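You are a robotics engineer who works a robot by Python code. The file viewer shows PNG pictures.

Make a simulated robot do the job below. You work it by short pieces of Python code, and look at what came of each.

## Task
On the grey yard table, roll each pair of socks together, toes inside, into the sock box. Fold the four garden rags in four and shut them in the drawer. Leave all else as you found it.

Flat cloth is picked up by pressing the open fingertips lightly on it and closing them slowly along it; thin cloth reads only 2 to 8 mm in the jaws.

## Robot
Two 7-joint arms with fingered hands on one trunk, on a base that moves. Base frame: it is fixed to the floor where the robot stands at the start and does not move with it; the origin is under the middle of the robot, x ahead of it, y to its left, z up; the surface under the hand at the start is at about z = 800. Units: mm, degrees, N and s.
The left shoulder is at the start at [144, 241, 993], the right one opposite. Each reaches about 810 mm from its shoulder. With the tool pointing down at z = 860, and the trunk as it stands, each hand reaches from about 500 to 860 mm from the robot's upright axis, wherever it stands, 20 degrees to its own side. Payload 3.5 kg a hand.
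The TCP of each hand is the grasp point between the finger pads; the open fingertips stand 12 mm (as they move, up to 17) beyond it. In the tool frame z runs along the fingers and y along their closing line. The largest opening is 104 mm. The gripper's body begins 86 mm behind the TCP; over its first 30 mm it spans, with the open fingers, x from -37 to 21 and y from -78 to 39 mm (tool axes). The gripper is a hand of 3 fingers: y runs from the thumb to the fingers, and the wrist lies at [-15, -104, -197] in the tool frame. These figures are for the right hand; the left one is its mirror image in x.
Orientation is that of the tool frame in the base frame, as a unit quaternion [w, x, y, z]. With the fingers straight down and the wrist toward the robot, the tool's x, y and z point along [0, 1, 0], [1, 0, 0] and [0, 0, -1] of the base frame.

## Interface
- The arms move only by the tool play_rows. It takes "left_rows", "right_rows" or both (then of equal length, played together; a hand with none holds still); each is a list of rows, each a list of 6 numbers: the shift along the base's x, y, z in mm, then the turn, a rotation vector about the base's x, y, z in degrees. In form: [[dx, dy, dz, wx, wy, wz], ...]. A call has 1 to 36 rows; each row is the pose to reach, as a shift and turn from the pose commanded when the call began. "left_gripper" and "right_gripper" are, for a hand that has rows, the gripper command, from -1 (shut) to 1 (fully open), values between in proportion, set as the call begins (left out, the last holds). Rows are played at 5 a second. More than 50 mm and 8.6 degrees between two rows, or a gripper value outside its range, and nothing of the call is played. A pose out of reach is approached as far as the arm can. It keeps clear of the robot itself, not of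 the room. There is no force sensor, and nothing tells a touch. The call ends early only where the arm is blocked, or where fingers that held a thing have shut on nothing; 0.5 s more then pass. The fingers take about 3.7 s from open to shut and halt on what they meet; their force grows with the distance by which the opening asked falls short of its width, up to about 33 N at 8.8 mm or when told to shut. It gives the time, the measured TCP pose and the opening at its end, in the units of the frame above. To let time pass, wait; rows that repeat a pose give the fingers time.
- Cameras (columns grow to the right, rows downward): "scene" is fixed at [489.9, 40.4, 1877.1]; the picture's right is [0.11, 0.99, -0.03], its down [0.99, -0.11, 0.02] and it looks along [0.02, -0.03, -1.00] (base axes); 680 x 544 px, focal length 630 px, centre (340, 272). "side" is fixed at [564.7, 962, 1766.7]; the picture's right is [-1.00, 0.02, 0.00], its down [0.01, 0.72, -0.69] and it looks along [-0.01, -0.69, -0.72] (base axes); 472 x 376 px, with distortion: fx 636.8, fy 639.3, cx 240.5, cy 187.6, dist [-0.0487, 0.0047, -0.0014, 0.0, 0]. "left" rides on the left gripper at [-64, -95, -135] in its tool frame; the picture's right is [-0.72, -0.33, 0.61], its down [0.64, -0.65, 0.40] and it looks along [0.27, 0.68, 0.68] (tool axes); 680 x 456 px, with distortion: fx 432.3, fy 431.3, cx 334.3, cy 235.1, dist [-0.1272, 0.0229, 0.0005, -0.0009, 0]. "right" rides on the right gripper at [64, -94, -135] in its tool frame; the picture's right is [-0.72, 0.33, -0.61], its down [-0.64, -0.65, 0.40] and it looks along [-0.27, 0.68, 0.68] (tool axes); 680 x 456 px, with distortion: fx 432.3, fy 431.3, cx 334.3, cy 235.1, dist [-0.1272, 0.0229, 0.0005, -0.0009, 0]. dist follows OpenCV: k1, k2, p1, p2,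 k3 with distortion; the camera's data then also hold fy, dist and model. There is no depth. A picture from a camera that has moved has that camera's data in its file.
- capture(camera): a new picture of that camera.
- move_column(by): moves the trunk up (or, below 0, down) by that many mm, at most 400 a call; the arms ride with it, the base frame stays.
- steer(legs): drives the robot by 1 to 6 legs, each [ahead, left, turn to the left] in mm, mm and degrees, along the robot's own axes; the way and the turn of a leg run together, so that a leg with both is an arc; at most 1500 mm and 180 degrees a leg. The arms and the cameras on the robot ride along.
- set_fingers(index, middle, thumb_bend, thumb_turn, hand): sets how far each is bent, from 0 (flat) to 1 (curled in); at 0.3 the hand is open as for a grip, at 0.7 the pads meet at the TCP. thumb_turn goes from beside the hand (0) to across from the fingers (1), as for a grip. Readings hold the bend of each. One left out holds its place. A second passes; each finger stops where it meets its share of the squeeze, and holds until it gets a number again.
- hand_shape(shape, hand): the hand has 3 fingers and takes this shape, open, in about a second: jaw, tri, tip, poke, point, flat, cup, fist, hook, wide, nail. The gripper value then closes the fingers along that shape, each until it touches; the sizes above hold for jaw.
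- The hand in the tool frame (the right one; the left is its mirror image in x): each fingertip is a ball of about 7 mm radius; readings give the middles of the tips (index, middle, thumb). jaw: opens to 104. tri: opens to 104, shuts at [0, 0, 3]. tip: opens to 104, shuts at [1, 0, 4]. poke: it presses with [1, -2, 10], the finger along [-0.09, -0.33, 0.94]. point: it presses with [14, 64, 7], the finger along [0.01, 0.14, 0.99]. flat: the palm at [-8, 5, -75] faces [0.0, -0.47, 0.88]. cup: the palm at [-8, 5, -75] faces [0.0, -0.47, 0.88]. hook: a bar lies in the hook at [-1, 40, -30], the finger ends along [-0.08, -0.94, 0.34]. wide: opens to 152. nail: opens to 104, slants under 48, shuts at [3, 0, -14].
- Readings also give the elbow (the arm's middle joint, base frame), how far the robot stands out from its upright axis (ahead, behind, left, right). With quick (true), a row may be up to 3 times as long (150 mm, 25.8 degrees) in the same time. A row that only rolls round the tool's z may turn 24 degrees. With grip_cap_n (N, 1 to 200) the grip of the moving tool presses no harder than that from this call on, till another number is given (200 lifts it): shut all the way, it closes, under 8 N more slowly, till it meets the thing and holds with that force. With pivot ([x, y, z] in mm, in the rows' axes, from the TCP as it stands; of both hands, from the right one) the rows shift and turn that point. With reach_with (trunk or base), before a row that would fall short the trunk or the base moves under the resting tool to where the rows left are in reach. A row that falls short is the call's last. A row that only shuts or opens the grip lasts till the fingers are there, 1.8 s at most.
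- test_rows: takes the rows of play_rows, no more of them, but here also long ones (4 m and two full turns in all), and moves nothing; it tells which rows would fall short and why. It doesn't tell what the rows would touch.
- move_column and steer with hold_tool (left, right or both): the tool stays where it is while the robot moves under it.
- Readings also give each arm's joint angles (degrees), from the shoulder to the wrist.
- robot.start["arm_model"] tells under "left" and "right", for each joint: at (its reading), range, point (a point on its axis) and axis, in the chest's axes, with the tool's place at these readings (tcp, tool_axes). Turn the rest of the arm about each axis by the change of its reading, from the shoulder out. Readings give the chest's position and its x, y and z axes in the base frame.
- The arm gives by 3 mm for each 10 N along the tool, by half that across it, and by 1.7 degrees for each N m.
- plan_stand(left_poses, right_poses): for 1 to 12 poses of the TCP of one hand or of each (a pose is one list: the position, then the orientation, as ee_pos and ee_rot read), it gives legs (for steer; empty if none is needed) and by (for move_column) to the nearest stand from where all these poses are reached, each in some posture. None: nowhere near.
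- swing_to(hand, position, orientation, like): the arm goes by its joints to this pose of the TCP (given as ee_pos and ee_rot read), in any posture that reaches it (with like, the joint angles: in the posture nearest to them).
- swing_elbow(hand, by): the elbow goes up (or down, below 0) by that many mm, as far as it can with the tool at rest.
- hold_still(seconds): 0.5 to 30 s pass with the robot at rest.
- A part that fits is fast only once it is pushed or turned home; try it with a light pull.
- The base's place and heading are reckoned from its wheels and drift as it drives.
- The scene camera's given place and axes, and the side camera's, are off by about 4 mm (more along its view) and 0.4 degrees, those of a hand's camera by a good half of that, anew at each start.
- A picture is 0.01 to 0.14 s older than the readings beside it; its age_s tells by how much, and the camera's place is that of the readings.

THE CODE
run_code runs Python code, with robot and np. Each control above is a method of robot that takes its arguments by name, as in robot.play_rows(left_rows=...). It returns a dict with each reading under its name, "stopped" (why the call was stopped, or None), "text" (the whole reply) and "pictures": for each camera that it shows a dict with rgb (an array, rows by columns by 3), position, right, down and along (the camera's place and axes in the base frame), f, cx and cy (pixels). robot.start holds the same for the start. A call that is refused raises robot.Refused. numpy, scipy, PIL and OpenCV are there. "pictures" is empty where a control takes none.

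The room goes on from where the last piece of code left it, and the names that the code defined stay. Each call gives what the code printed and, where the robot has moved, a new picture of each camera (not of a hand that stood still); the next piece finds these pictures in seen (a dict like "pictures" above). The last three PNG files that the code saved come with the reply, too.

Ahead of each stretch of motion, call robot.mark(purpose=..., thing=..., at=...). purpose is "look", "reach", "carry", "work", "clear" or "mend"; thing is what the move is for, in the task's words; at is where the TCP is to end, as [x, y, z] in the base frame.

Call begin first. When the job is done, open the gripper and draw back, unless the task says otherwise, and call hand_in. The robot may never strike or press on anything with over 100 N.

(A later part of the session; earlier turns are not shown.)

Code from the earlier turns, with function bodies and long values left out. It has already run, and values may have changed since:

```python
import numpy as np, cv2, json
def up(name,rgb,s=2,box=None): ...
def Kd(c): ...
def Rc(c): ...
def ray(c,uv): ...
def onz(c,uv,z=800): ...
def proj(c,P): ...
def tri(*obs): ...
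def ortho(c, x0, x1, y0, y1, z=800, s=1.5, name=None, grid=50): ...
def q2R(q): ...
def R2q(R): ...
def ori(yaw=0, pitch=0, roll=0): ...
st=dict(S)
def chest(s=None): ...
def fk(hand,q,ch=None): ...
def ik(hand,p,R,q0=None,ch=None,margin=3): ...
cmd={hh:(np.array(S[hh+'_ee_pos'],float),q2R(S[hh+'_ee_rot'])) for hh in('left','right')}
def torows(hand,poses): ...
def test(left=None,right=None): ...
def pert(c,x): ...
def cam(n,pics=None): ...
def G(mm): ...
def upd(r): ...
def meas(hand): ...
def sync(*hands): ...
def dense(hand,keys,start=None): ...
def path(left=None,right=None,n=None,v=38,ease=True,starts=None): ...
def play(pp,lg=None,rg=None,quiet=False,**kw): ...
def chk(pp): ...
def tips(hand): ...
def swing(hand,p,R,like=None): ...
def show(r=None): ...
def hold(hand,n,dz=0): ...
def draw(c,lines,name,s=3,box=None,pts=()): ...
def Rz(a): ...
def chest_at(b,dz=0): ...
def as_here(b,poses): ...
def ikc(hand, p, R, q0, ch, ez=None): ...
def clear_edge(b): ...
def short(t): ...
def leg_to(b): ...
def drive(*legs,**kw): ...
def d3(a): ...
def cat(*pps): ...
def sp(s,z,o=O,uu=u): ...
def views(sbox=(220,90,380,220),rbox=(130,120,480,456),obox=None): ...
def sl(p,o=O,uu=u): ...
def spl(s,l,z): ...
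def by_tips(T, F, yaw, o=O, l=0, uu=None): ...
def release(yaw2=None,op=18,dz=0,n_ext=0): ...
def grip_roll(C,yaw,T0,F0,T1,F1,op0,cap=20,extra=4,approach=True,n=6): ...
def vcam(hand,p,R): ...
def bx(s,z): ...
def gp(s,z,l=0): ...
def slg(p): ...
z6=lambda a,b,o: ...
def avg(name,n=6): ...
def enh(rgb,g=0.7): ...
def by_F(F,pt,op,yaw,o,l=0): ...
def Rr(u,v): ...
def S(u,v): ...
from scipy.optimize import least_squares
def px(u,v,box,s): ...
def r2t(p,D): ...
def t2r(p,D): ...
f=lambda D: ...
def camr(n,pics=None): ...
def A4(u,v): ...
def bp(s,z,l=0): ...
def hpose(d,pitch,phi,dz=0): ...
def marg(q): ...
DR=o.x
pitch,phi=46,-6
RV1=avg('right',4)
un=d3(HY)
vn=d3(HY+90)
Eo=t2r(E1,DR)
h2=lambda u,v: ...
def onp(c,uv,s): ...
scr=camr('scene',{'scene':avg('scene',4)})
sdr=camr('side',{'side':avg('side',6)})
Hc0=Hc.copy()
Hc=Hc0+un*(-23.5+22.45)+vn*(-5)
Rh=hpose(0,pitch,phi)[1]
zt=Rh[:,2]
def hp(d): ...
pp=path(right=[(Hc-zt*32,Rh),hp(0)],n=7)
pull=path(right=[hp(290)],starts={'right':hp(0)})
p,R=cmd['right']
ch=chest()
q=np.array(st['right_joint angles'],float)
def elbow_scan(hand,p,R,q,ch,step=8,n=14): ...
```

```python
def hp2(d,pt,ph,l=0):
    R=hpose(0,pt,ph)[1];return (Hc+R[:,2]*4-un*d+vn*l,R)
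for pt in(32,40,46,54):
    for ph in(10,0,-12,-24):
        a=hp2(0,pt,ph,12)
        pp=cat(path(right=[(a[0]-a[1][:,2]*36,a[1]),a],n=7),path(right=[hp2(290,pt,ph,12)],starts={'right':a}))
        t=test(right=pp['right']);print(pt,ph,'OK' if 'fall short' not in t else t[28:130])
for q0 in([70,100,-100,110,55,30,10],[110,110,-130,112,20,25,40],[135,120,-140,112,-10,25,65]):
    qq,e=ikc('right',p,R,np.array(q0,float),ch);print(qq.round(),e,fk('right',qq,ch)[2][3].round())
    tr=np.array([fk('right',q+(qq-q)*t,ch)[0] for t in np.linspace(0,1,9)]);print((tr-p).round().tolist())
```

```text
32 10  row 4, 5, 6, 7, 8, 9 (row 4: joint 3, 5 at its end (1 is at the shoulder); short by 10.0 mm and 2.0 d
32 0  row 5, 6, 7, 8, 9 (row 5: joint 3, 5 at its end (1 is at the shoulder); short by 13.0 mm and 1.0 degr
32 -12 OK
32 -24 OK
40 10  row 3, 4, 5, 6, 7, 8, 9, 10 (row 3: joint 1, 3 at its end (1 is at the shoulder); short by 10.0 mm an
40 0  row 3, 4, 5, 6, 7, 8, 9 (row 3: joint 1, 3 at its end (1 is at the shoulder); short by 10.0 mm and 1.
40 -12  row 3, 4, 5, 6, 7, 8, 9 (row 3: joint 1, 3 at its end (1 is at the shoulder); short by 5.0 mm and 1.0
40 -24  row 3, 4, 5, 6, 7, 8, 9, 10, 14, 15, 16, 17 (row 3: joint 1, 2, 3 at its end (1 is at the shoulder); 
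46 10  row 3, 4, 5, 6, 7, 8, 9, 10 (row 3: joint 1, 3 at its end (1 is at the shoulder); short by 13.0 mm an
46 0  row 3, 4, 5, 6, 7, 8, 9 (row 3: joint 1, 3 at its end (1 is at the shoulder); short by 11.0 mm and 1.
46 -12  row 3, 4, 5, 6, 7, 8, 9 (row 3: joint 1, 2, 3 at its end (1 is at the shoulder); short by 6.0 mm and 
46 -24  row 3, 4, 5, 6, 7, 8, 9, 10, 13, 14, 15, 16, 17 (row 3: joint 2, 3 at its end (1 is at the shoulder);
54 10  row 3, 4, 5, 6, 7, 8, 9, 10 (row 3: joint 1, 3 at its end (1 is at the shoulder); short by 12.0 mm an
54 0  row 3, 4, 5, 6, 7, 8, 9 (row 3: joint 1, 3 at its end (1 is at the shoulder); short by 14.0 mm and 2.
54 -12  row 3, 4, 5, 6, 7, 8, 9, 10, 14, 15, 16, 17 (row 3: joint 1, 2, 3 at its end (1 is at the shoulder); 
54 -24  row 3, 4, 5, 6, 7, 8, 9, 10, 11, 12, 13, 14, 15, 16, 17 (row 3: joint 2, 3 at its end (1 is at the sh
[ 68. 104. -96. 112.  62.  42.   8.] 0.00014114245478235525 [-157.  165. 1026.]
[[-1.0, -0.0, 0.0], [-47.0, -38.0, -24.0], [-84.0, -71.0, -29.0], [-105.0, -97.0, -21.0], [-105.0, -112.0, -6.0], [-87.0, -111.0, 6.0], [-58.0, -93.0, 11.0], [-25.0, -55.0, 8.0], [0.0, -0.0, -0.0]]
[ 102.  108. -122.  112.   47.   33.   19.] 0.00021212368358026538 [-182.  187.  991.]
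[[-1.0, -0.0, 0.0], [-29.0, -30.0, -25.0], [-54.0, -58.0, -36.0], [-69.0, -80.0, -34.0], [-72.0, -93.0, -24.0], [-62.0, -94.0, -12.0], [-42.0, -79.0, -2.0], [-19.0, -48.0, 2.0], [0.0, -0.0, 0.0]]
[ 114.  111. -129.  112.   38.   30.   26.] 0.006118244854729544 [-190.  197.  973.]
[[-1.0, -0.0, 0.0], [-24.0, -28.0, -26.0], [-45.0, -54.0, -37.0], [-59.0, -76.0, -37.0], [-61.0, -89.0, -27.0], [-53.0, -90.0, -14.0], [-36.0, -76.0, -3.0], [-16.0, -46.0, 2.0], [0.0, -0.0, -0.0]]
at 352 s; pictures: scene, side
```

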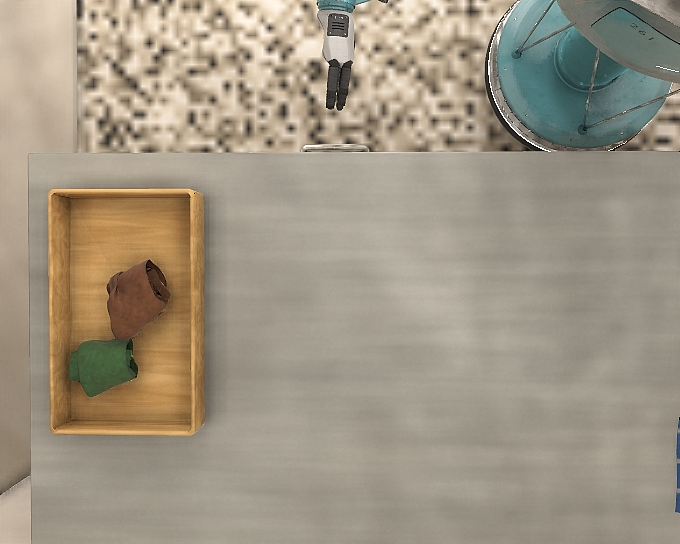

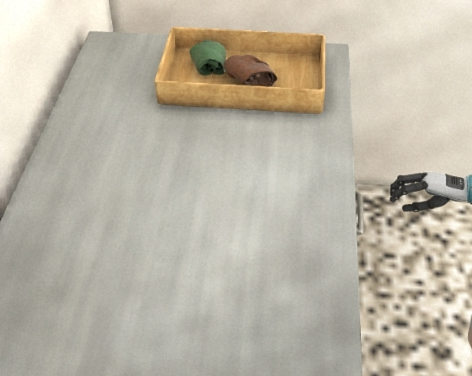

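```python
pa=Hc-zt*52
qq,e=ikc('right',pa,Rh,np.array([70,100,-100,110,55,30,10.]),ch);print(qq.round(),e)
tr=np.array([fk('right',q+(qq-q)*t,ch)[0] for t in np.linspace(0,1,9)]);print(((tr-Hc)@np.c_[un,vn,[0,0,1]]).round().tolist())
robot.mark(purpose='reach',thing='drawer handle',at=[float(x) for x in hp(0)[0].round()])
r=swing('right',pa,Rh,like=qq)
pp=path(right=[hp(0)],n=5)
pull=path(right=[hp(290)],starts={'right':hp(0)})
if not r['stopped'] and chk(cat(pp,pull)):
    r=play(pp,quiet=True)
    print(np.round((tips('right')-Hc)@np.c_[un,vn,[0,0,1]],1),(meas('right')[0]-cmd['right'][0]).round(1))
    if not r['stopped']:
        play({'right':hold('right',1)},rg=0,grip_cap_n=30)
        print(np.round((tips('right')-Hc)@np.c_[un,vn,[0,0,1]],1))
up('a.png',enh(avg('right',2)['rgb']),2.5,(120,180,480,456))
```

```text
[ 64.  97. -90. 109.  68.  38.   3.] 9.308549359377061e-05
[[-80.0, 5.0, 51.0], [-122.0, -39.0, 31.0], [-153.0, -77.0, 29.0], [-164.0, -105.0, 39.0], [-155.0, -119.0, 51.0], [-129.0, -116.0, 58.0], [-95.0, -93.0, 57.0], [-61.0, -51.0, 49.0], [-37.0, 5.0, 36.0]]
t=355.8 stop=None base=[50.2, 676.2, -32.9] chest=[151.5, 608.4, 1004.2]
 left p=[ 722.2  782.6 1060.2] err=[0.  0.7 0.1] aerr=0.0 open=35.8 q=[131, 79, -62, 107, 77, -102, 37] elb=[515.0, 1006.9, 1039.0]
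 right p=[260.   42.1 741.9] err=[-0.3 -0.3 -0. ] aerr=0.2 open=31.1 q=[62, 97, -88, 109, 68, 39, 2] elb=[-132.0, 144.0, 1005.0]
[[ 21.7   4.7  11. ]
 [ 20.3 -11.7  11.5]
 [-12.   -2.  -21.4]] [-0.1 -0.5  0.5]
t=359.4 stop=None base=[50.2, 676.2, -32.9] chest=[152.1, 607.5, 1003.9]
 left p=[ 722.6  781.8 1060.3] err=[ 0.4 -0.1  0.2] aerr=0.0 open=35.8 q=[131, 79, -62, 107, 77, -102, 37] elb=[515.0, 1006.9, 1039.0]
 right p=[300.2  33.4 697.1] err=[ 0.5  0.2 -6.1] aerr=0.3 open=4.2 q=[61, 86, -87, 100, 70, 37, -1] elb=[-97.0, 127.0, 961.0]
[[  7.8   5.2  -8. ]
 [  7.1 -11.   -4.2]
 [  1.4  -0.4 -12.5]]
at 359 s; pictures: scene, right, side, a.png
```

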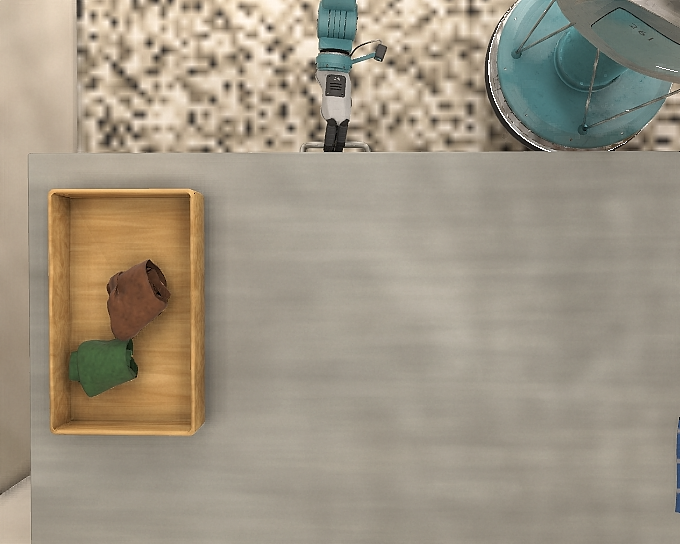

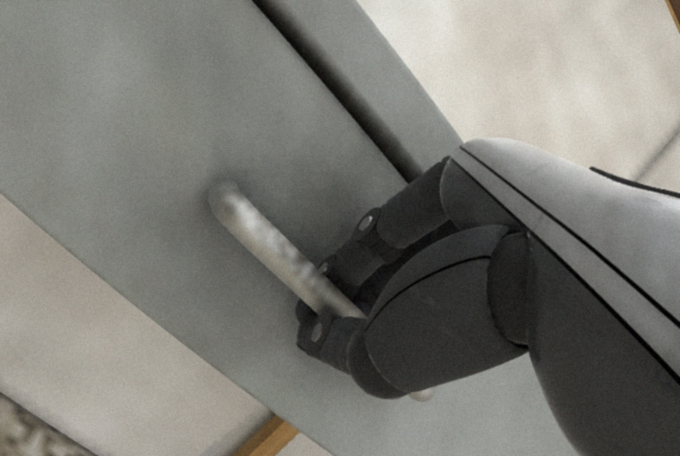

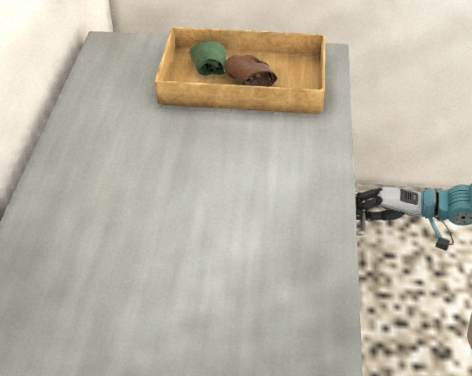

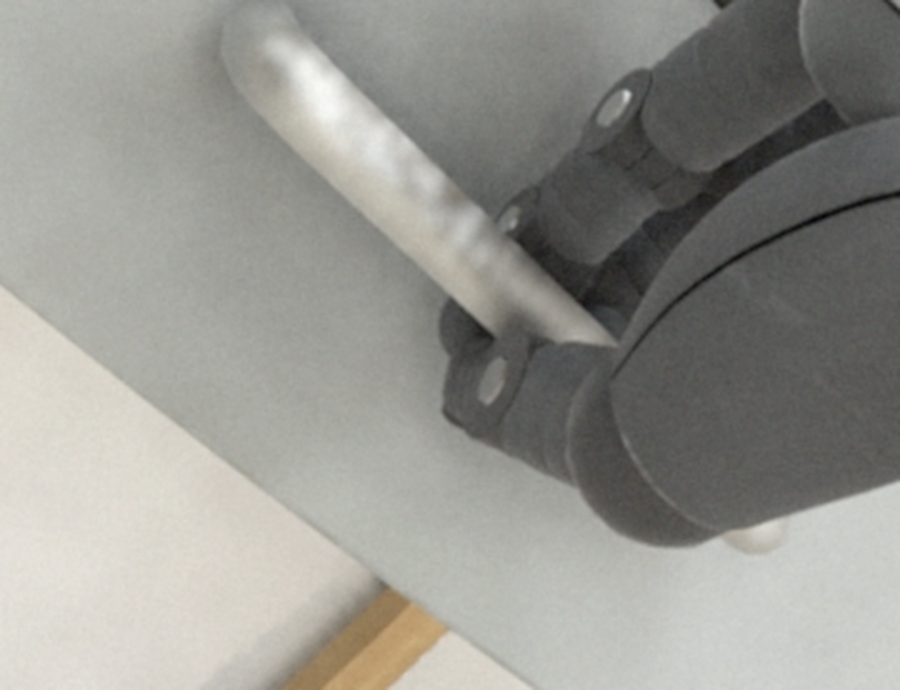

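```python
robot.mark(purpose='work',thing='drawer',at=[float(x) for x in (hp(270)[0]).round()])
g0=hp(0)[0]+[0,0,-5.5]
pp=path(right=[(g0-un*12,Rh),(g0-un*200,Rh)],n=12)
if chk(pp): play(pp)
scr=camr('scene',{'scene':avg('scene',2)});ortho(scr,-20,400,-300,360,700,1.8,'c.png');
```

```text
t=362.2 stop=None base=[50.2, 676.2, -32.9] chest=[151.7, 607.9, 1004.2]
 left p=[ 722.4  782.1 1060.1] err=[0.2 0.2 0. ] aerr=0.0 open=35.8 q=[131, 79, -62, 107, 77, -102, 37] elb=[515.0, 1006.9, 1039.0]
 right p=[102.1  49.1 695.7] err=[ 1.7 -0.9 -2. ] aerr=0.2 open=3.6 q=[46, 102, -101, 97, 62, 72, 6] elb=[-143.0, 153.0, 1024.0]
at 362 s; pictures: scene, right, side, c.png
```

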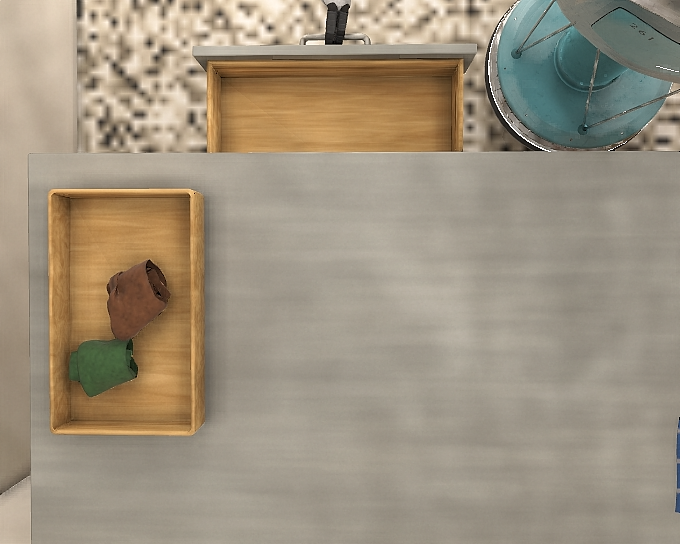

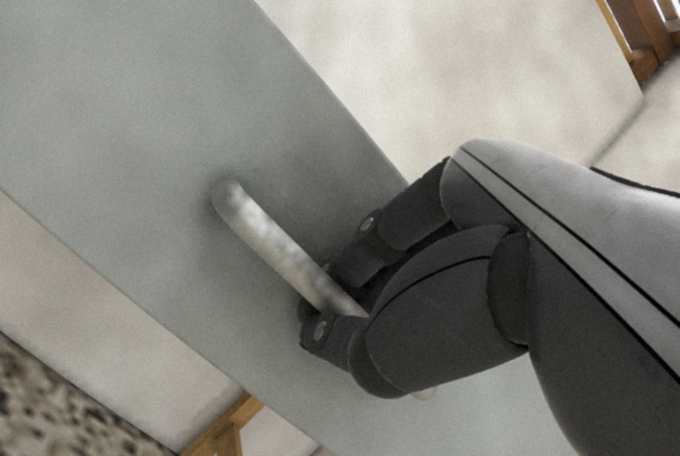

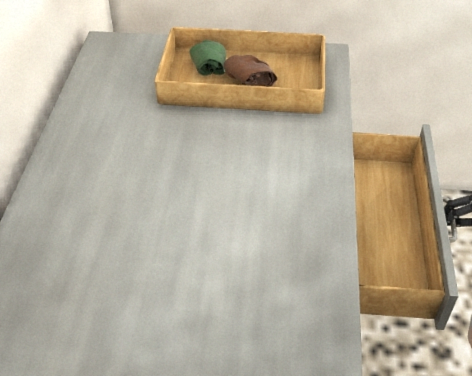

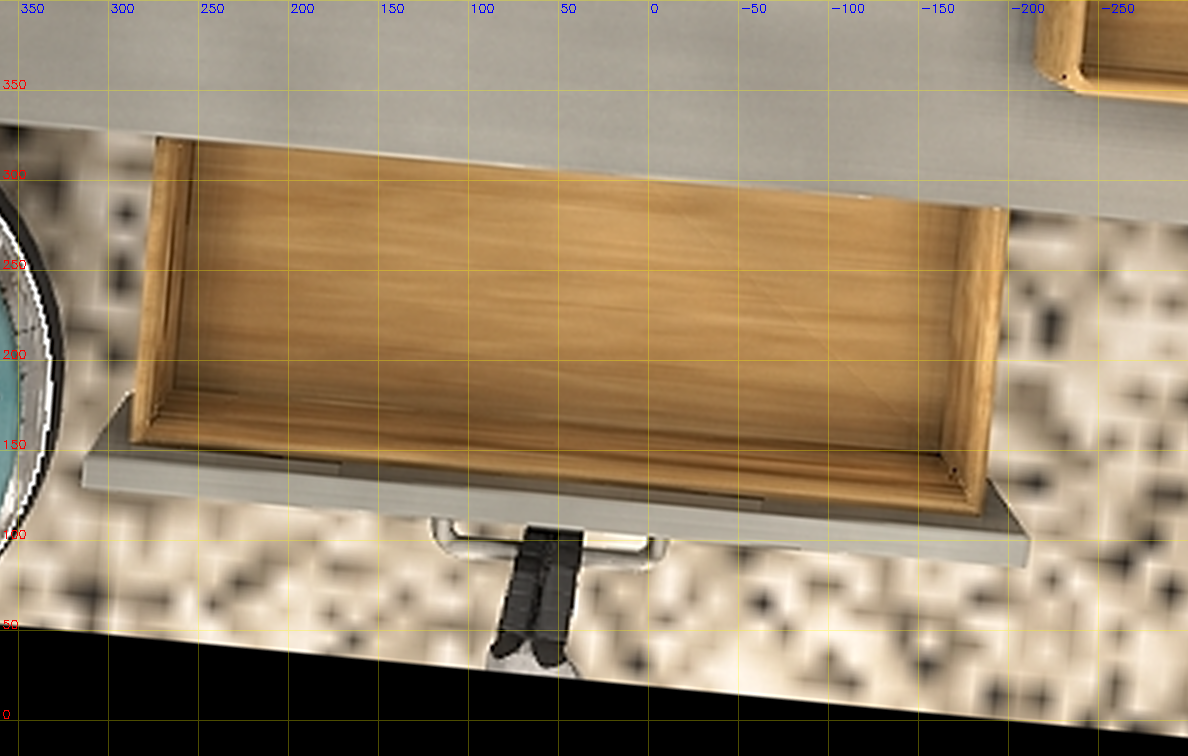

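```python
d=200
print(chk(path(right=[(g0-un*330,Rh)])))
for step in(36,28,24,20,16):
    pp={'right':[(g0-un*(d+step*k/3),Rh) for k in(1,2,3)]}
    if not chk(pp): break
    r=play(pp,quiet=True);d+=step
    e=meas('right')[0]-cmd['right'][0];print(d,e.round(1),st['right_opening'])
    if r['stopped'] or e@un>4: break
show()
scr=camr('scene',{'scene':avg('scene',2)});ortho(scr,-20,400,-300,360,700,1.8,'c.png');
```

```text
True
236 [ 0.5 -1.1 -2.1] 2.8
264 [ 1.3 -1.2 -2.1] 1.7
288 [ 4.5 -1.9 -2.3] 1.4
t=365.3 stop=None base=[50.3, 676.2, -32.9] chest=[152.5, 607.6, 1004.0]
 left p=[ 723.1  782.1 1059.7] err=[ 0.9  0.2 -0.4] aerr=0.0 open=35.8 q=[131, 79, -62, 107, 77, -102, 37] elb=[515.0, 1006.9, 1039.0]
 right p=[ 17.2  55.5 695.4] err=[ 4.5 -1.9 -2.3] aerr=0.2 open=1.4 q=[41, 101, -111, 87, 62, 89, 8] elb=[-143.0, 154.0, 1022.0]
at 365 s; pictures: scene, right, side, c.png
```

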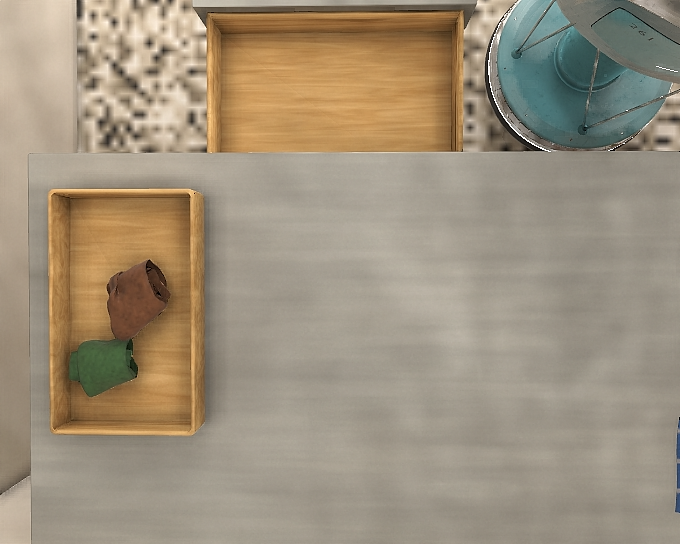

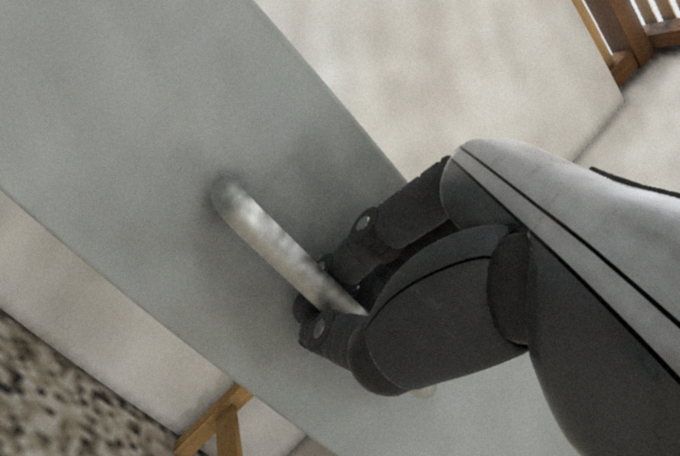

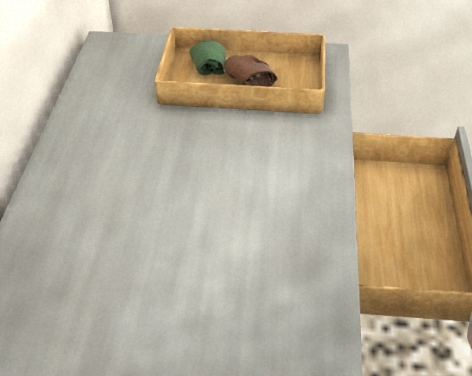

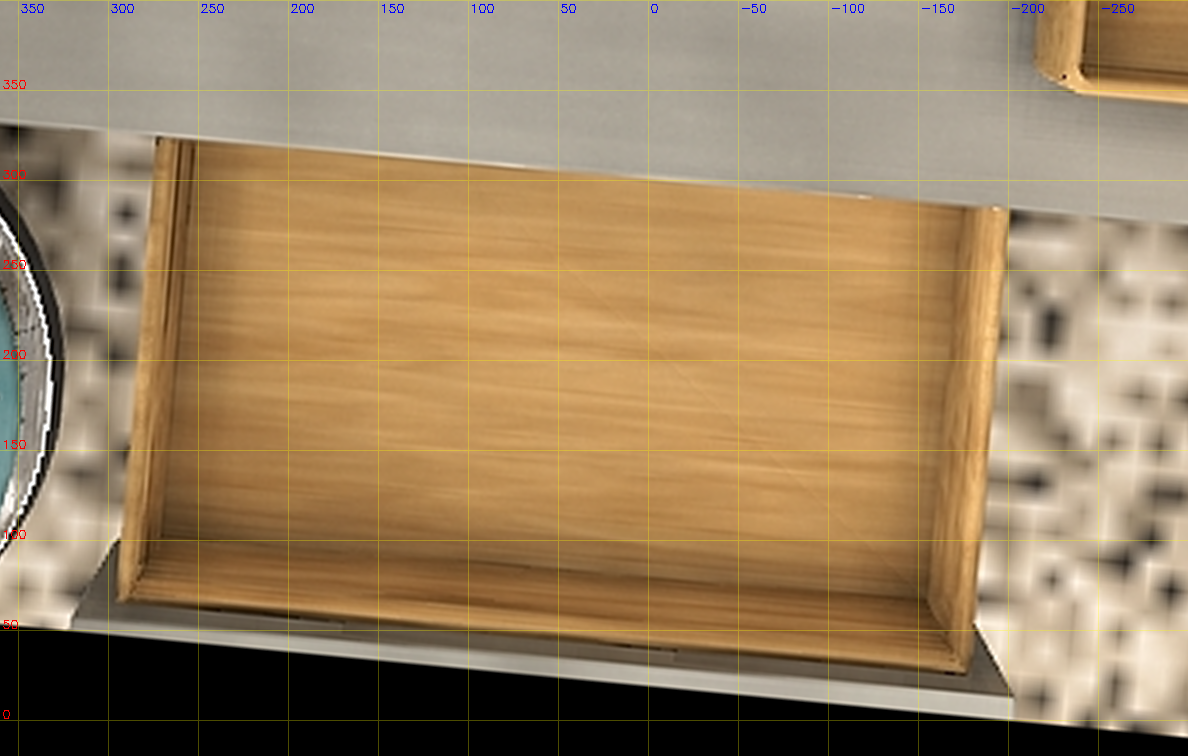

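```python
sc=cam('scene',{'scene':avg('scene',4)});sd=cam('side',{'side':avg('side',6)})
up('a.png',enh(sc['rgb']),4,(180,0,490,165));up('b.png',enh(sd['rgb']),5,(340,115,472,335))
OR0=[t2r([*p,800],DR) for p in[(405,598),(423,879),(703,861),(685,580)]];print(np.round(OR0))
B1=(-25,752,-4.8)
ch=chest_at(B1)
for hand,pts in(('right',[(OR0[0]+[22,20,12],3,5),(OR0[0]+[140,10,130],0,-12),(OR0[3]+[-10,20,20],0,-35)]),('left',[(OR0[1]+[22,-20,12],-10,5),(OR0[1]+[140,-30,130],-8,-12),(OR0[2]+[-10,-20,20],-8,-35)])):
    q=np.array([136,72,-92,121,94,-67,23.]) if hand=='right' else np.array(st['left_joint angles'],float)
    for p,y,pt in pts:
        q,e=ikc(hand,p,ori(y,pt),q,ch);print(hand,p.round(),q.round(),round(e,1),fk(hand,q,ch)[2][3].round())
```

```text
[[406. 615. 800.]
 [417. 897. 800.]
 [697. 886. 800.]
 [686. 604. 800.]]
right [428. 635. 812.] [ 128.   30. -105.  142.   54.  -86.  109.] 2.5 [ 348.  348. 1074.]
right [546. 625. 930.] [131.  26. -89.  96.  87. -88.  66.] 0.0 [ 351.  369. 1097.]
right [676. 624. 820.] [115. -10. -91.  11.  92. -87.  17.] 23.9 [ 394.  552. 1020.]
left [439. 877. 812.] [  86.   46.  -60.  142.   53. -105.   74.] 33.4 [ 365. 1160.  918.]
left [557. 867. 930.] [ 114.   39.  -67.  105.   77. -102.   58.] 0.0 [ 400. 1124. 1026.]
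left [687. 866. 820.] [112.  -0. -59.  11.  59. -94.   7.] 5.5 [ 433.  926. 1020.]
at 365 s; pictures: a.png, b.png
```

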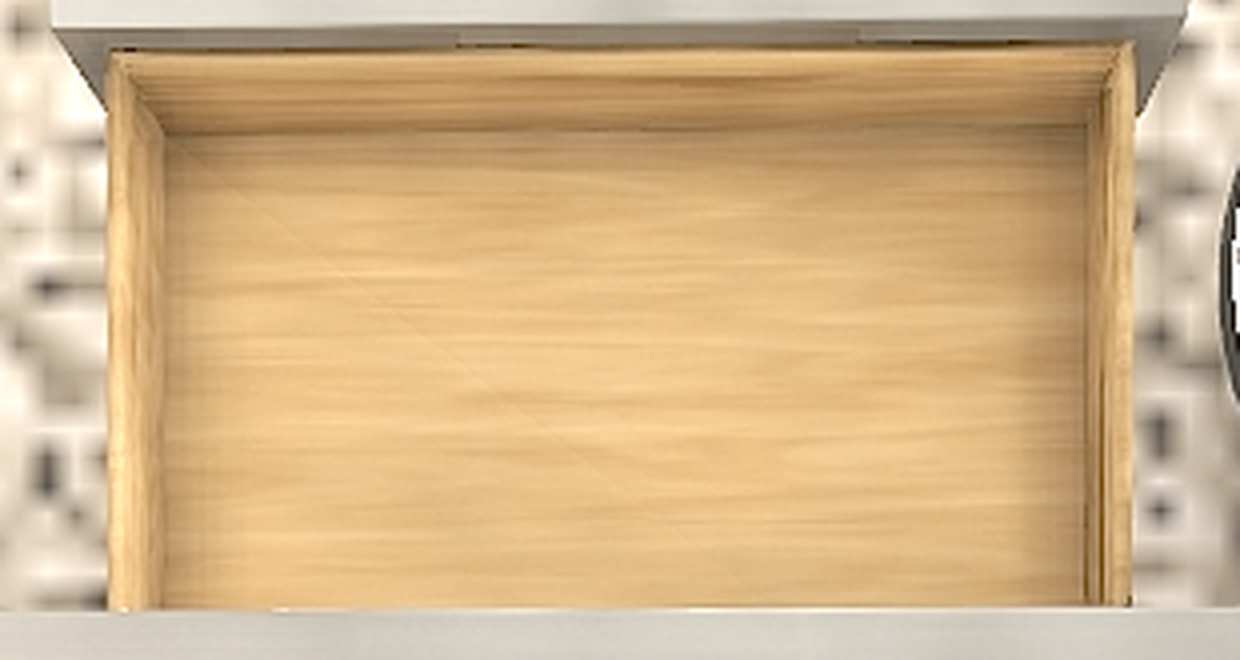

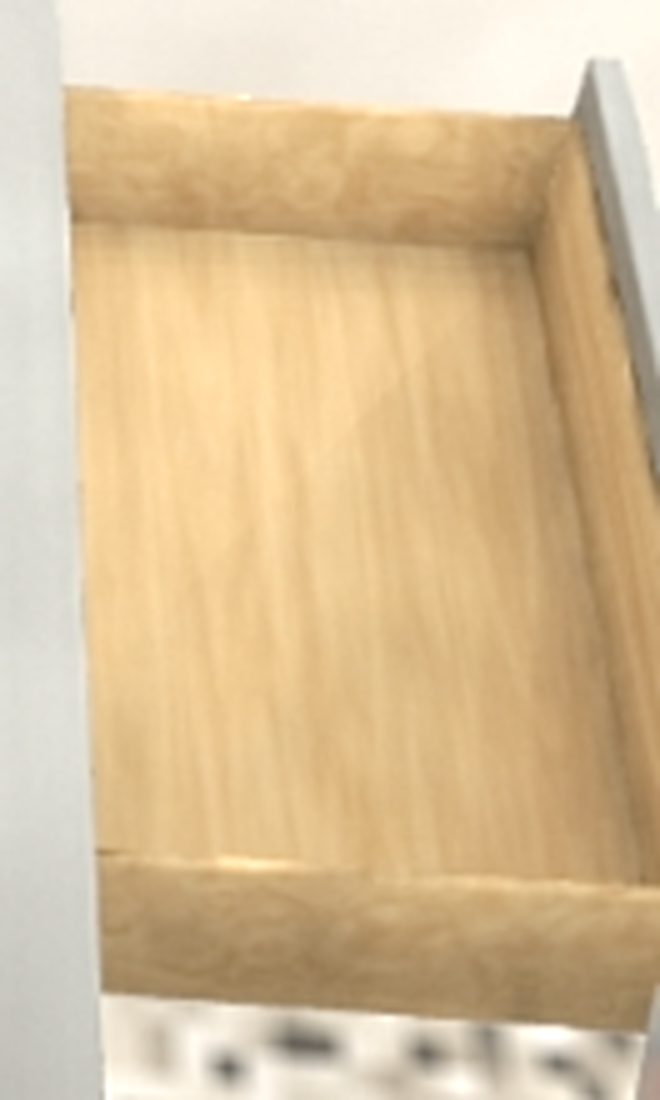

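```python
a_=lambda u,v:px(u,v,(180,0),4);b_=lambda u,v:px(u,v,(340,115),5)
DF=tri((sc,a_(165,133)),(sd,b_(530,248)));DRm=tri((sc,a_(110,50)),(sd,b_(577,120)));print(DF,DRm)
zf=DF[0][2]
print([onz(sc,a_(*p),zf).round(1) for p in[(165,133),(1088,124),(1085,600),(160,606)]])
print([onz(sc,a_(*p),DRm[0][2]).round(1) for p in[(110,50),(1135,42),(1130,600),(106,606)]])
def stand_ok(b,dz,specs):
    ch=chest_at(b,dz);out=[]
    for hand,pts in specs:
        q=np.array([136,72,-92,121,94,-67,23.]) if hand=='right' else np.array([131,79,-62,107,77,-102,37.])
        for p,y,pt in pts:
            q,e=ikc(hand,np.array(p,float),ori(y,pt),q,ch);out.append(round(marg(q)) if e<1 else -round(e))
    return out
for bx0 in(-40,0,40,80):
  for dz in(0,100,180):
    b=(bx0,752,-3)
    print(b,dz,stand_ok(b,dz,[('right',[(OR0[0]+[22,20,12],8,0),(OR0[0]+[140,10,130],4,-12),(OR0[3]+[-10,20,20],0,-30)]),('left',[(OR0[1]+[22,-20,12],-12,0),(OR0[1]+[140,-30,130],-8,-12),(OR0[2]+[-10,-20,20],-4,-30)])]))
```

```text
(array([  36. , -168.1,  672.6]), [0.8, 0.8]) (array([  28.3, -174.7,  751.7]), [0.8, 0.8])
[array([  36.9, -168.2,  672.6]), array([ 84.1, 266.6, 672.6]), array([306.2, 241.8, 672.6]), array([ 259.3, -195.8,  672.6])]
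[array([  27.5, -174.7,  751.7]), array([ 77.7, 276. , 751.7]), array([320.6, 248.2, 751.7]), array([ 271.9, -204.4,  751.7])]
(-40, 752, -3) 0 [5, 30, -15, -5, 18, -7]
(-40, 752, -3) 100 [8, 34, -16, 4, 21, -7]
(-40, 752, -3) 180 [16, 39, -24, 12, 20, -16]
(0, 752, -3) 0 [-15, 32, 28, -31, 13, 20]
(0, 752, -3) 100 [-4, 32, 27, -22, 15, 26]
(0, 752, -3) 180 [10, 30, 20, 5, 18, 31]
(40, 752, -3) 0 [-38, 29, 31, -56, 16, 21]
(40, 752, -3) 100 [-29, 23, 38, -48, 20, 29]
(40, 752, -3) 180 [4, 23, 34, -10, 13, 28]
(80, 752, -3) 0 [-59, 20, 23, -79, 16, 21]
(80, 752, -3) 100 [-51, 14, 39, -72, 11, 28]
(80, 752, -3) 180 [-14, 14, 38, -33, 10, 23]
at 365 s; pictures: none, as the robot has not moved
```

```python
robot.mark(purpose='clear',thing='drawer handle',at=[-25,60,930])
pm=meas('right')[0];DRAWER_OPEN_TCP=r2t(pm,DR);print(DRAWER_OPEN_TCP)
rows=[(pm+[0.5,0,1],Rh)]*2+[(pm+[0,0,2]-zt*a,Rh) for a in(0,1,3,8,18,34,50,58)]
if chk({'right':rows}):
    r=play({'right':rows},rg=32)
    if not r['stopped']:
        r=robot.move_column(by=190);upd(r);sync();print(short(r['text'])[:300]);show()
```

```text
[  3.30917769  47.50109136 695.4       ]
t=367.8 stop=None base=[50.2, 676.2, -32.9] chest=[151.5, 608.3, 1004.1]
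 left p=[ 722.3  782.6 1060.1] err=[0.1 0.7 0. ] aerr=0.0 open=35.8 q=[131, 79, -62, 107, 77, -102, 37] elb=[515.0, 1006.9, 1039.0]
 right p=[-24.2  65.3 737.7] err=[-0.6  0.3  0.2] aerr=0.1 open=30.8 q=[42, 108, -116, 88, 59, 95, 10] elb=[-154.0, 168.0, 1055.0]
ok
t=370.6 stop=None base=[50.2, 676.2, -32.9] chest=[90.1, 648.0, 1193.2]
 left p=[ 722.7  782.6 1249.2] err=[0. 0. 0.] aerr=0.0 open=35.8 q=[94, 62, -32, 94, 59, -108, 28] elb=[510.0, 970.0, 1204.0]
 right p=[-23.7  65.1 926.9] err=[0. 0. 0.] aerr=0.0 open=30.8 q=[25, 106, -99, 89, 61, 84, 14] elb=[-203.0, 197.0, 1245.0]
at 371 s; pictures: scene, right, left, side
```

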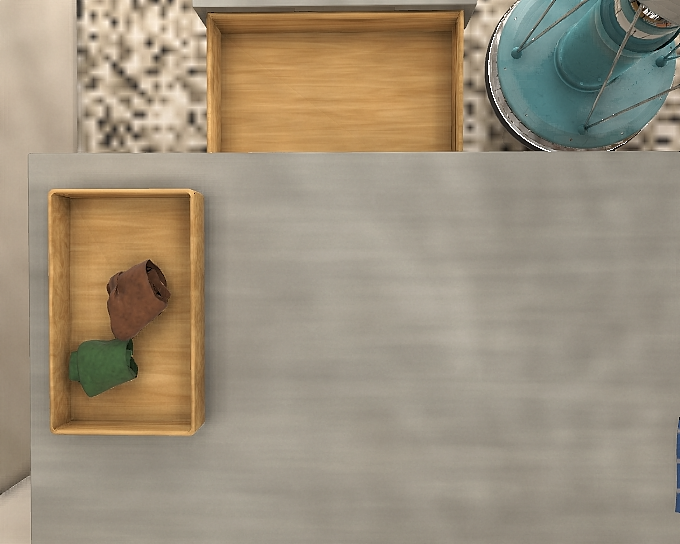

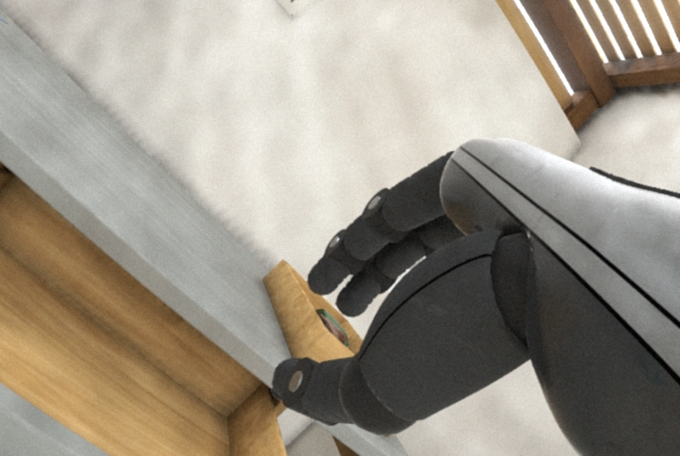

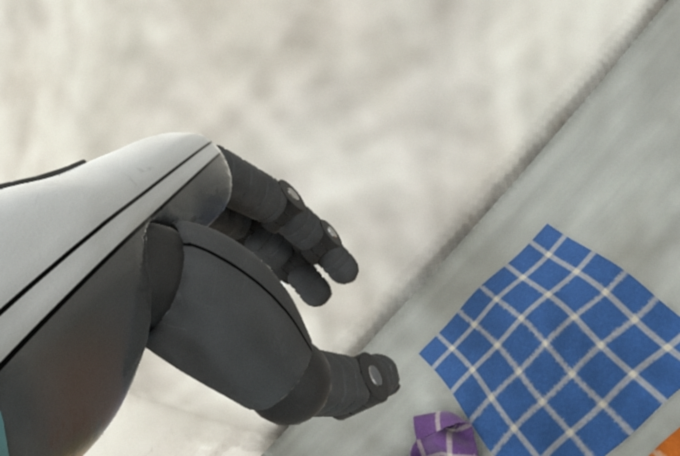

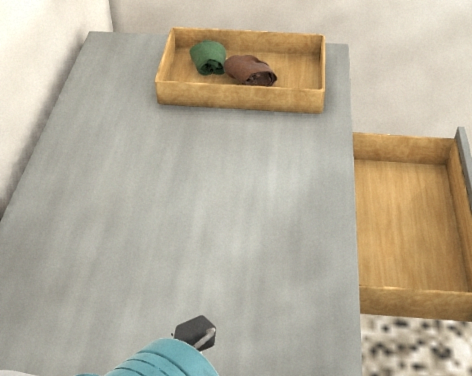

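```python
print(chest()[1].round(2),st['stands out'])
dp=lambda s,l,z:t2r(np.array([306.7,24,0.])+d3(-6.2)*s+d3(83.8)*l+[0,0,z],DR)
for bx0,by0 in[(40,752),(70,752),(100,752),(70,720),(100,720)]:
    b=(bx0,by0,-3)
    print(b,round(clear_edge(r2t([bx0,by0,0],DR))),stand_ok(b,0,[('right',[(OR0[0]+[22,20,12],8,0),(OR0[0]+[140,10,130],4,-12),(OR0[3]+[-10,20,20],0,-30),((620,750,812),88,0),((450,400,980),0,0),(dp(-125,-170,830),-95,15),(dp(-125,-20,690),-95,20),(dp(-125,150,690),-95,10)]),('left',[(OR0[1]+[22,-20,12],-12,0),(OR0[1]+[140,-30,130],-8,-12),(OR0[2]+[-10,-20,20],-4,-30)])]))
```

```text
[[ 0.83  0.54  0.12]
 [-0.54  0.84 -0.07]
 [-0.14  0.    0.99]] [560.0, 240.0, 570.0, 700.0]
(40, 752, -3) 340 [17, 31, -22, 14, 9, 46, 13, 12, 13, 30, -14]
(70, 752, -3) 310 [12, 33, -2, 27, 4, 39, 11, 8, 8, 29, 28]
(100, 752, -3) 280 [7, 26, 31, 35, -13, 34, 2, 3, 4, 23, 37]
(70, 720, -3) 308 [15, 31, -7, 22, -5, 34, 5, 2, 7, 28, 33]
(100, 720, -3) 278 [10, 25, 25, 29, -24, 29, 2, 2, 2, 21, 39]
at 371 s; pictures: none, as the robot has not moved
```

```python
robot.mark(purpose='reach',thing='orange rag',at=[428,635,812])
drive(leg_to((82,750,-3)))
LV4=avg('left',4)
sc=cam('scene',{'scene':avg('scene',4)});sd=cam('side',{'side':avg('side',6)})
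TR=tips('right');print(TR.round(),proj(sd,np.array([r2t(t,DR) for t in TR])).round())
up('a.png',enh(LV4['rgb']),2)
draw(sd,[],'b.png',8,(330,130,460,240),pts=[r2t(t,DR) for t in TR])
draw(sc,[],'c.png',8,(360,60,480,180),pts=[r2t(t,DR) for t in TR])
```

```text
t=372.8 stop=None base=[80.3, 749.1, -3.3] chest=[129.5, 746.0, 1193.3]
 left p=[ 616.1 1172.  1249.9] err=[0. 0. 0.] aerr=0.0 open=35.8 q=[94, 62, -32, 94, 59, -108, 28] elb=[339.0, 1232.0, 1205.0]
 right p=[314.5 180.9 927.9] err=[0. 0. 0.] aerr=0.0 open=30.8 q=[25, 106, -99, 89, 61, 84, 14] elb=[94.0, 209.0, 1245.0]
[[329. 193. 941.]
 [336. 179. 943.]
 [302. 175. 908.]] [[370. 192.]
 [366. 185.]
 [381. 197.]]
at 373 s; pictures: scene, right, left, side, a.png, b.png, c.png
```

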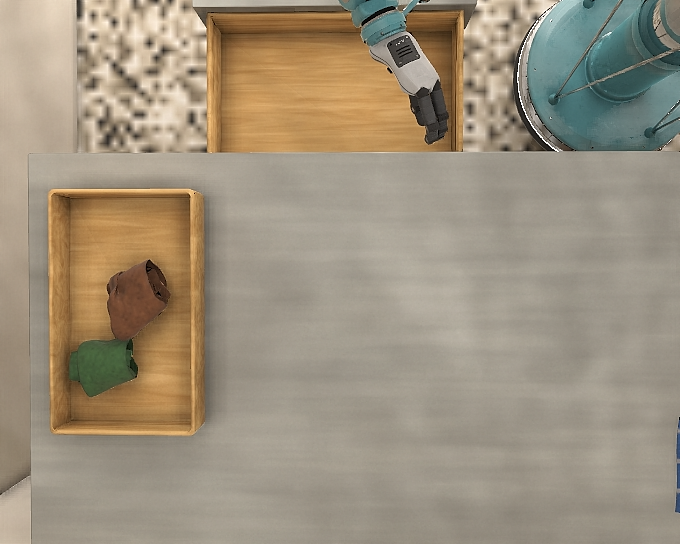

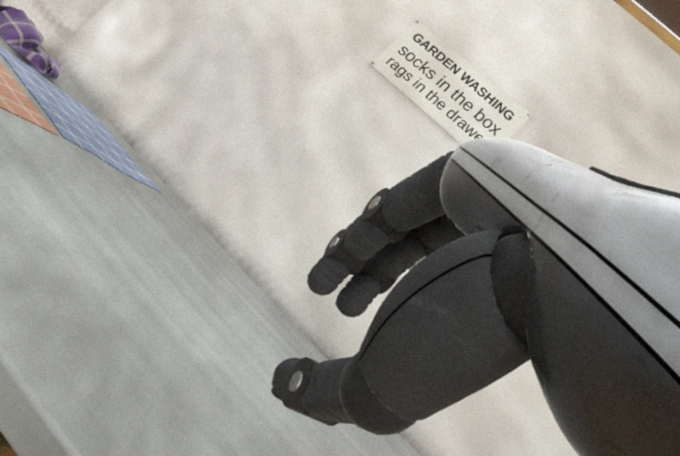

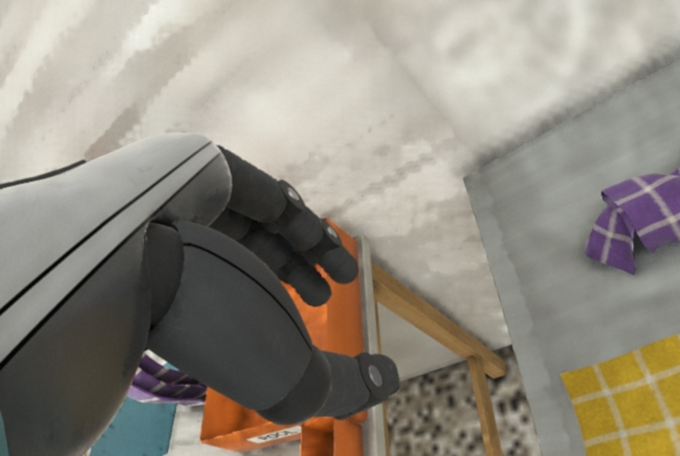

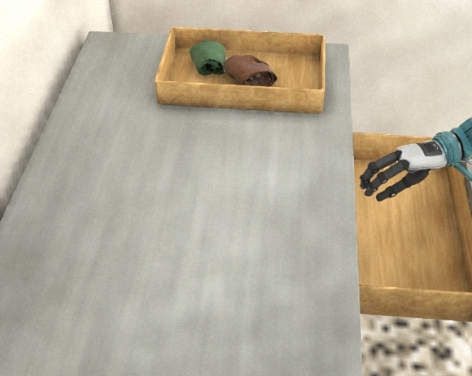

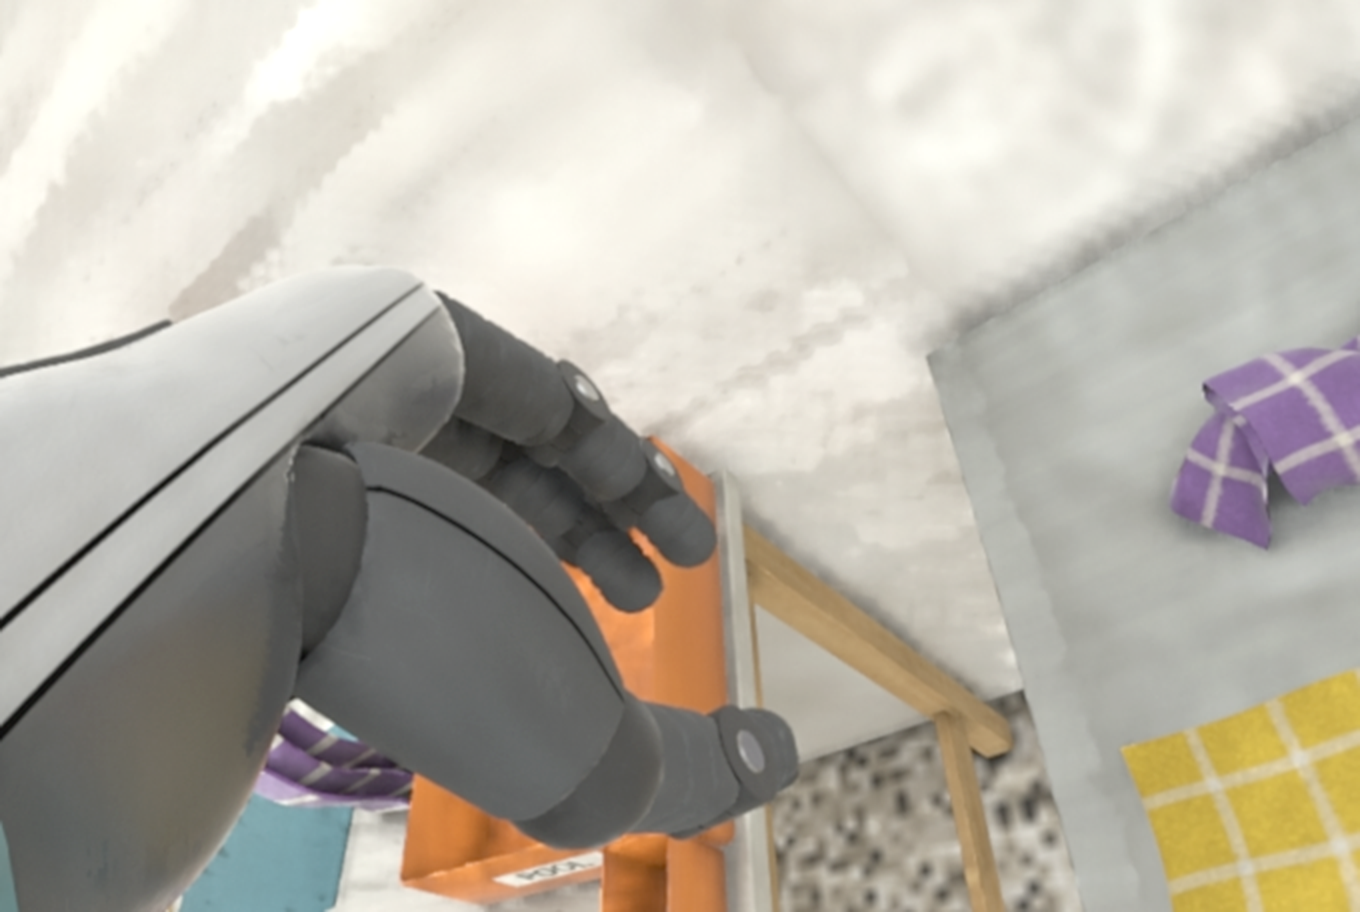

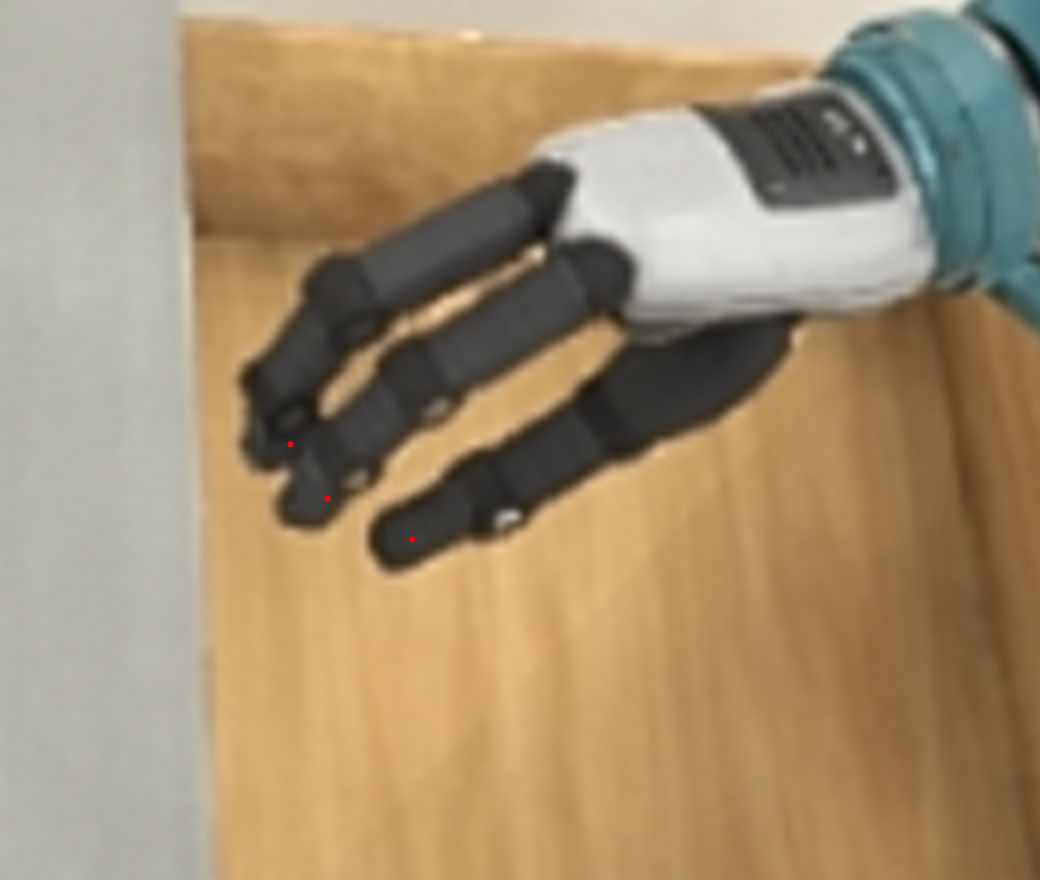

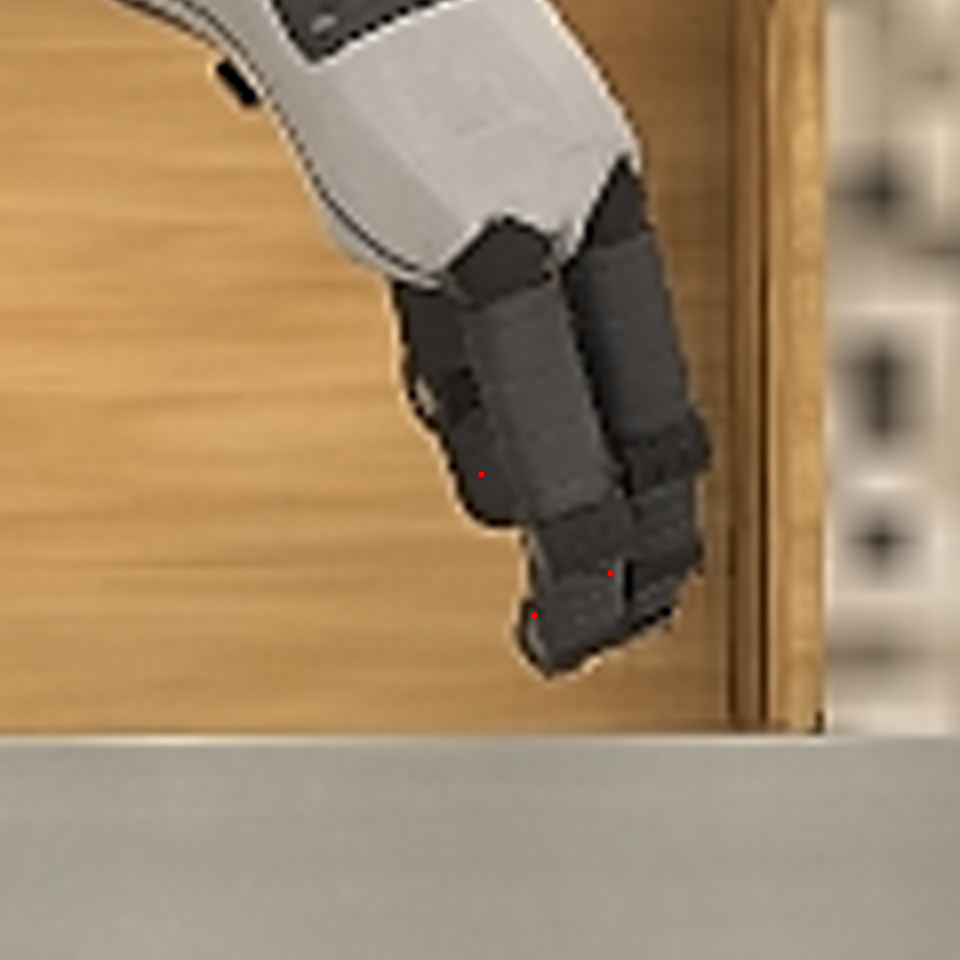

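```python
RV2=avg('right',3);bx_=(330,130)
obs=[(sd,TR[2],px(398,541,bx_,8)),(sd,TR[0],px(307,500,bx_,8)),(sd,TR[1],px(272,440,bx_,8))]
BLUEFR=np.array([978,533,801.])
f2=lambda D:np.r_[f(D),np.ravel(proj(RV2,t2r(BLUEFR,D)))[:1]-[159.5]]
o=least_squares(f2,DR);print(o.x,f2(o.x).round(1),proj(RV2,t2r(BLUEFR,o.x)));DR=o.x
OR0=[t2r([*p,800],DR) for p in[(405,598),(423,879),(703,861),(685,580)]];print(np.round(OR0))
pR=(OR0[0]+[15,18,120],ori(6,-4));pL=(OR0[1]+[15,-18,120],ori(-10,-4))
pp=path(right=[(np.array([400,400,960.]),ori(12,18)),pR,(pR[0]+[7,0,-108],ori(6,0))],left=[(np.array([530,1030,1100.]),ori(2,2)),pL,(pL[0]+[7,0,-108],ori(-10,0))])
print(len(pp['left']),chk(pp))
for h,P_ in(('right',pR),('left',pL)): print(h,proj(vcam(h,*P_),np.array(OR0)).round().tolist())
```

```text
[-12.46999965  -5.22227788  -1.78467652] [-0.3 -0.2  0.2 -0.2  0.1  0.5 -0. ] [159.47544356 189.64835851]
[[398. 616. 800.]
 [408. 897. 800.]
 [688. 888. 800.]
 [679. 607. 800.]]
left hand would fall short: row 10, 11, 12, 13, 14, 15, 16, 17, 18 (row 10: joint 4 at its end (1 is at the shoulder); short by 43.0 mm and 2.0 degrees; another posture of the arm reaches the last pose; with reach_with the robot looks for a place from which the rows are in reach)
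right hand would fall short: row 6, 7, 8, 9, 10, 11, 12, 13, 14, 15, 16, 17, 18 (row 6: joint 4 at its end (1 is at the shoulder); short by 4.0 mm and 0.0 degrees; another posture of the arm reaches the last pose; with reach_with the robot looks for a place from which the rows are in reach)
left fingertips at the last pose, as now bent (base frame): [[453.0, 870.0, 808.0], [456.0, 887.0, 808.0], [404.0, 885.0, 809.0]]
right fingertips at the last pose, as now bent (base frame): [[442.0, 643.0, 808.0], [445.0, 626.0, 808.0], [397.0, 632.0, 809.0]]
18 False
right [[218.0, 397.0], [-127.0, 45.0], [204.0, -44.0], [394.0, 172.0]]
left [[792.0, 44.0], [452.0, 396.0], [275.0, 172.0], [464.0, -44.0]]
at 373 s; pictures: scene, side
```

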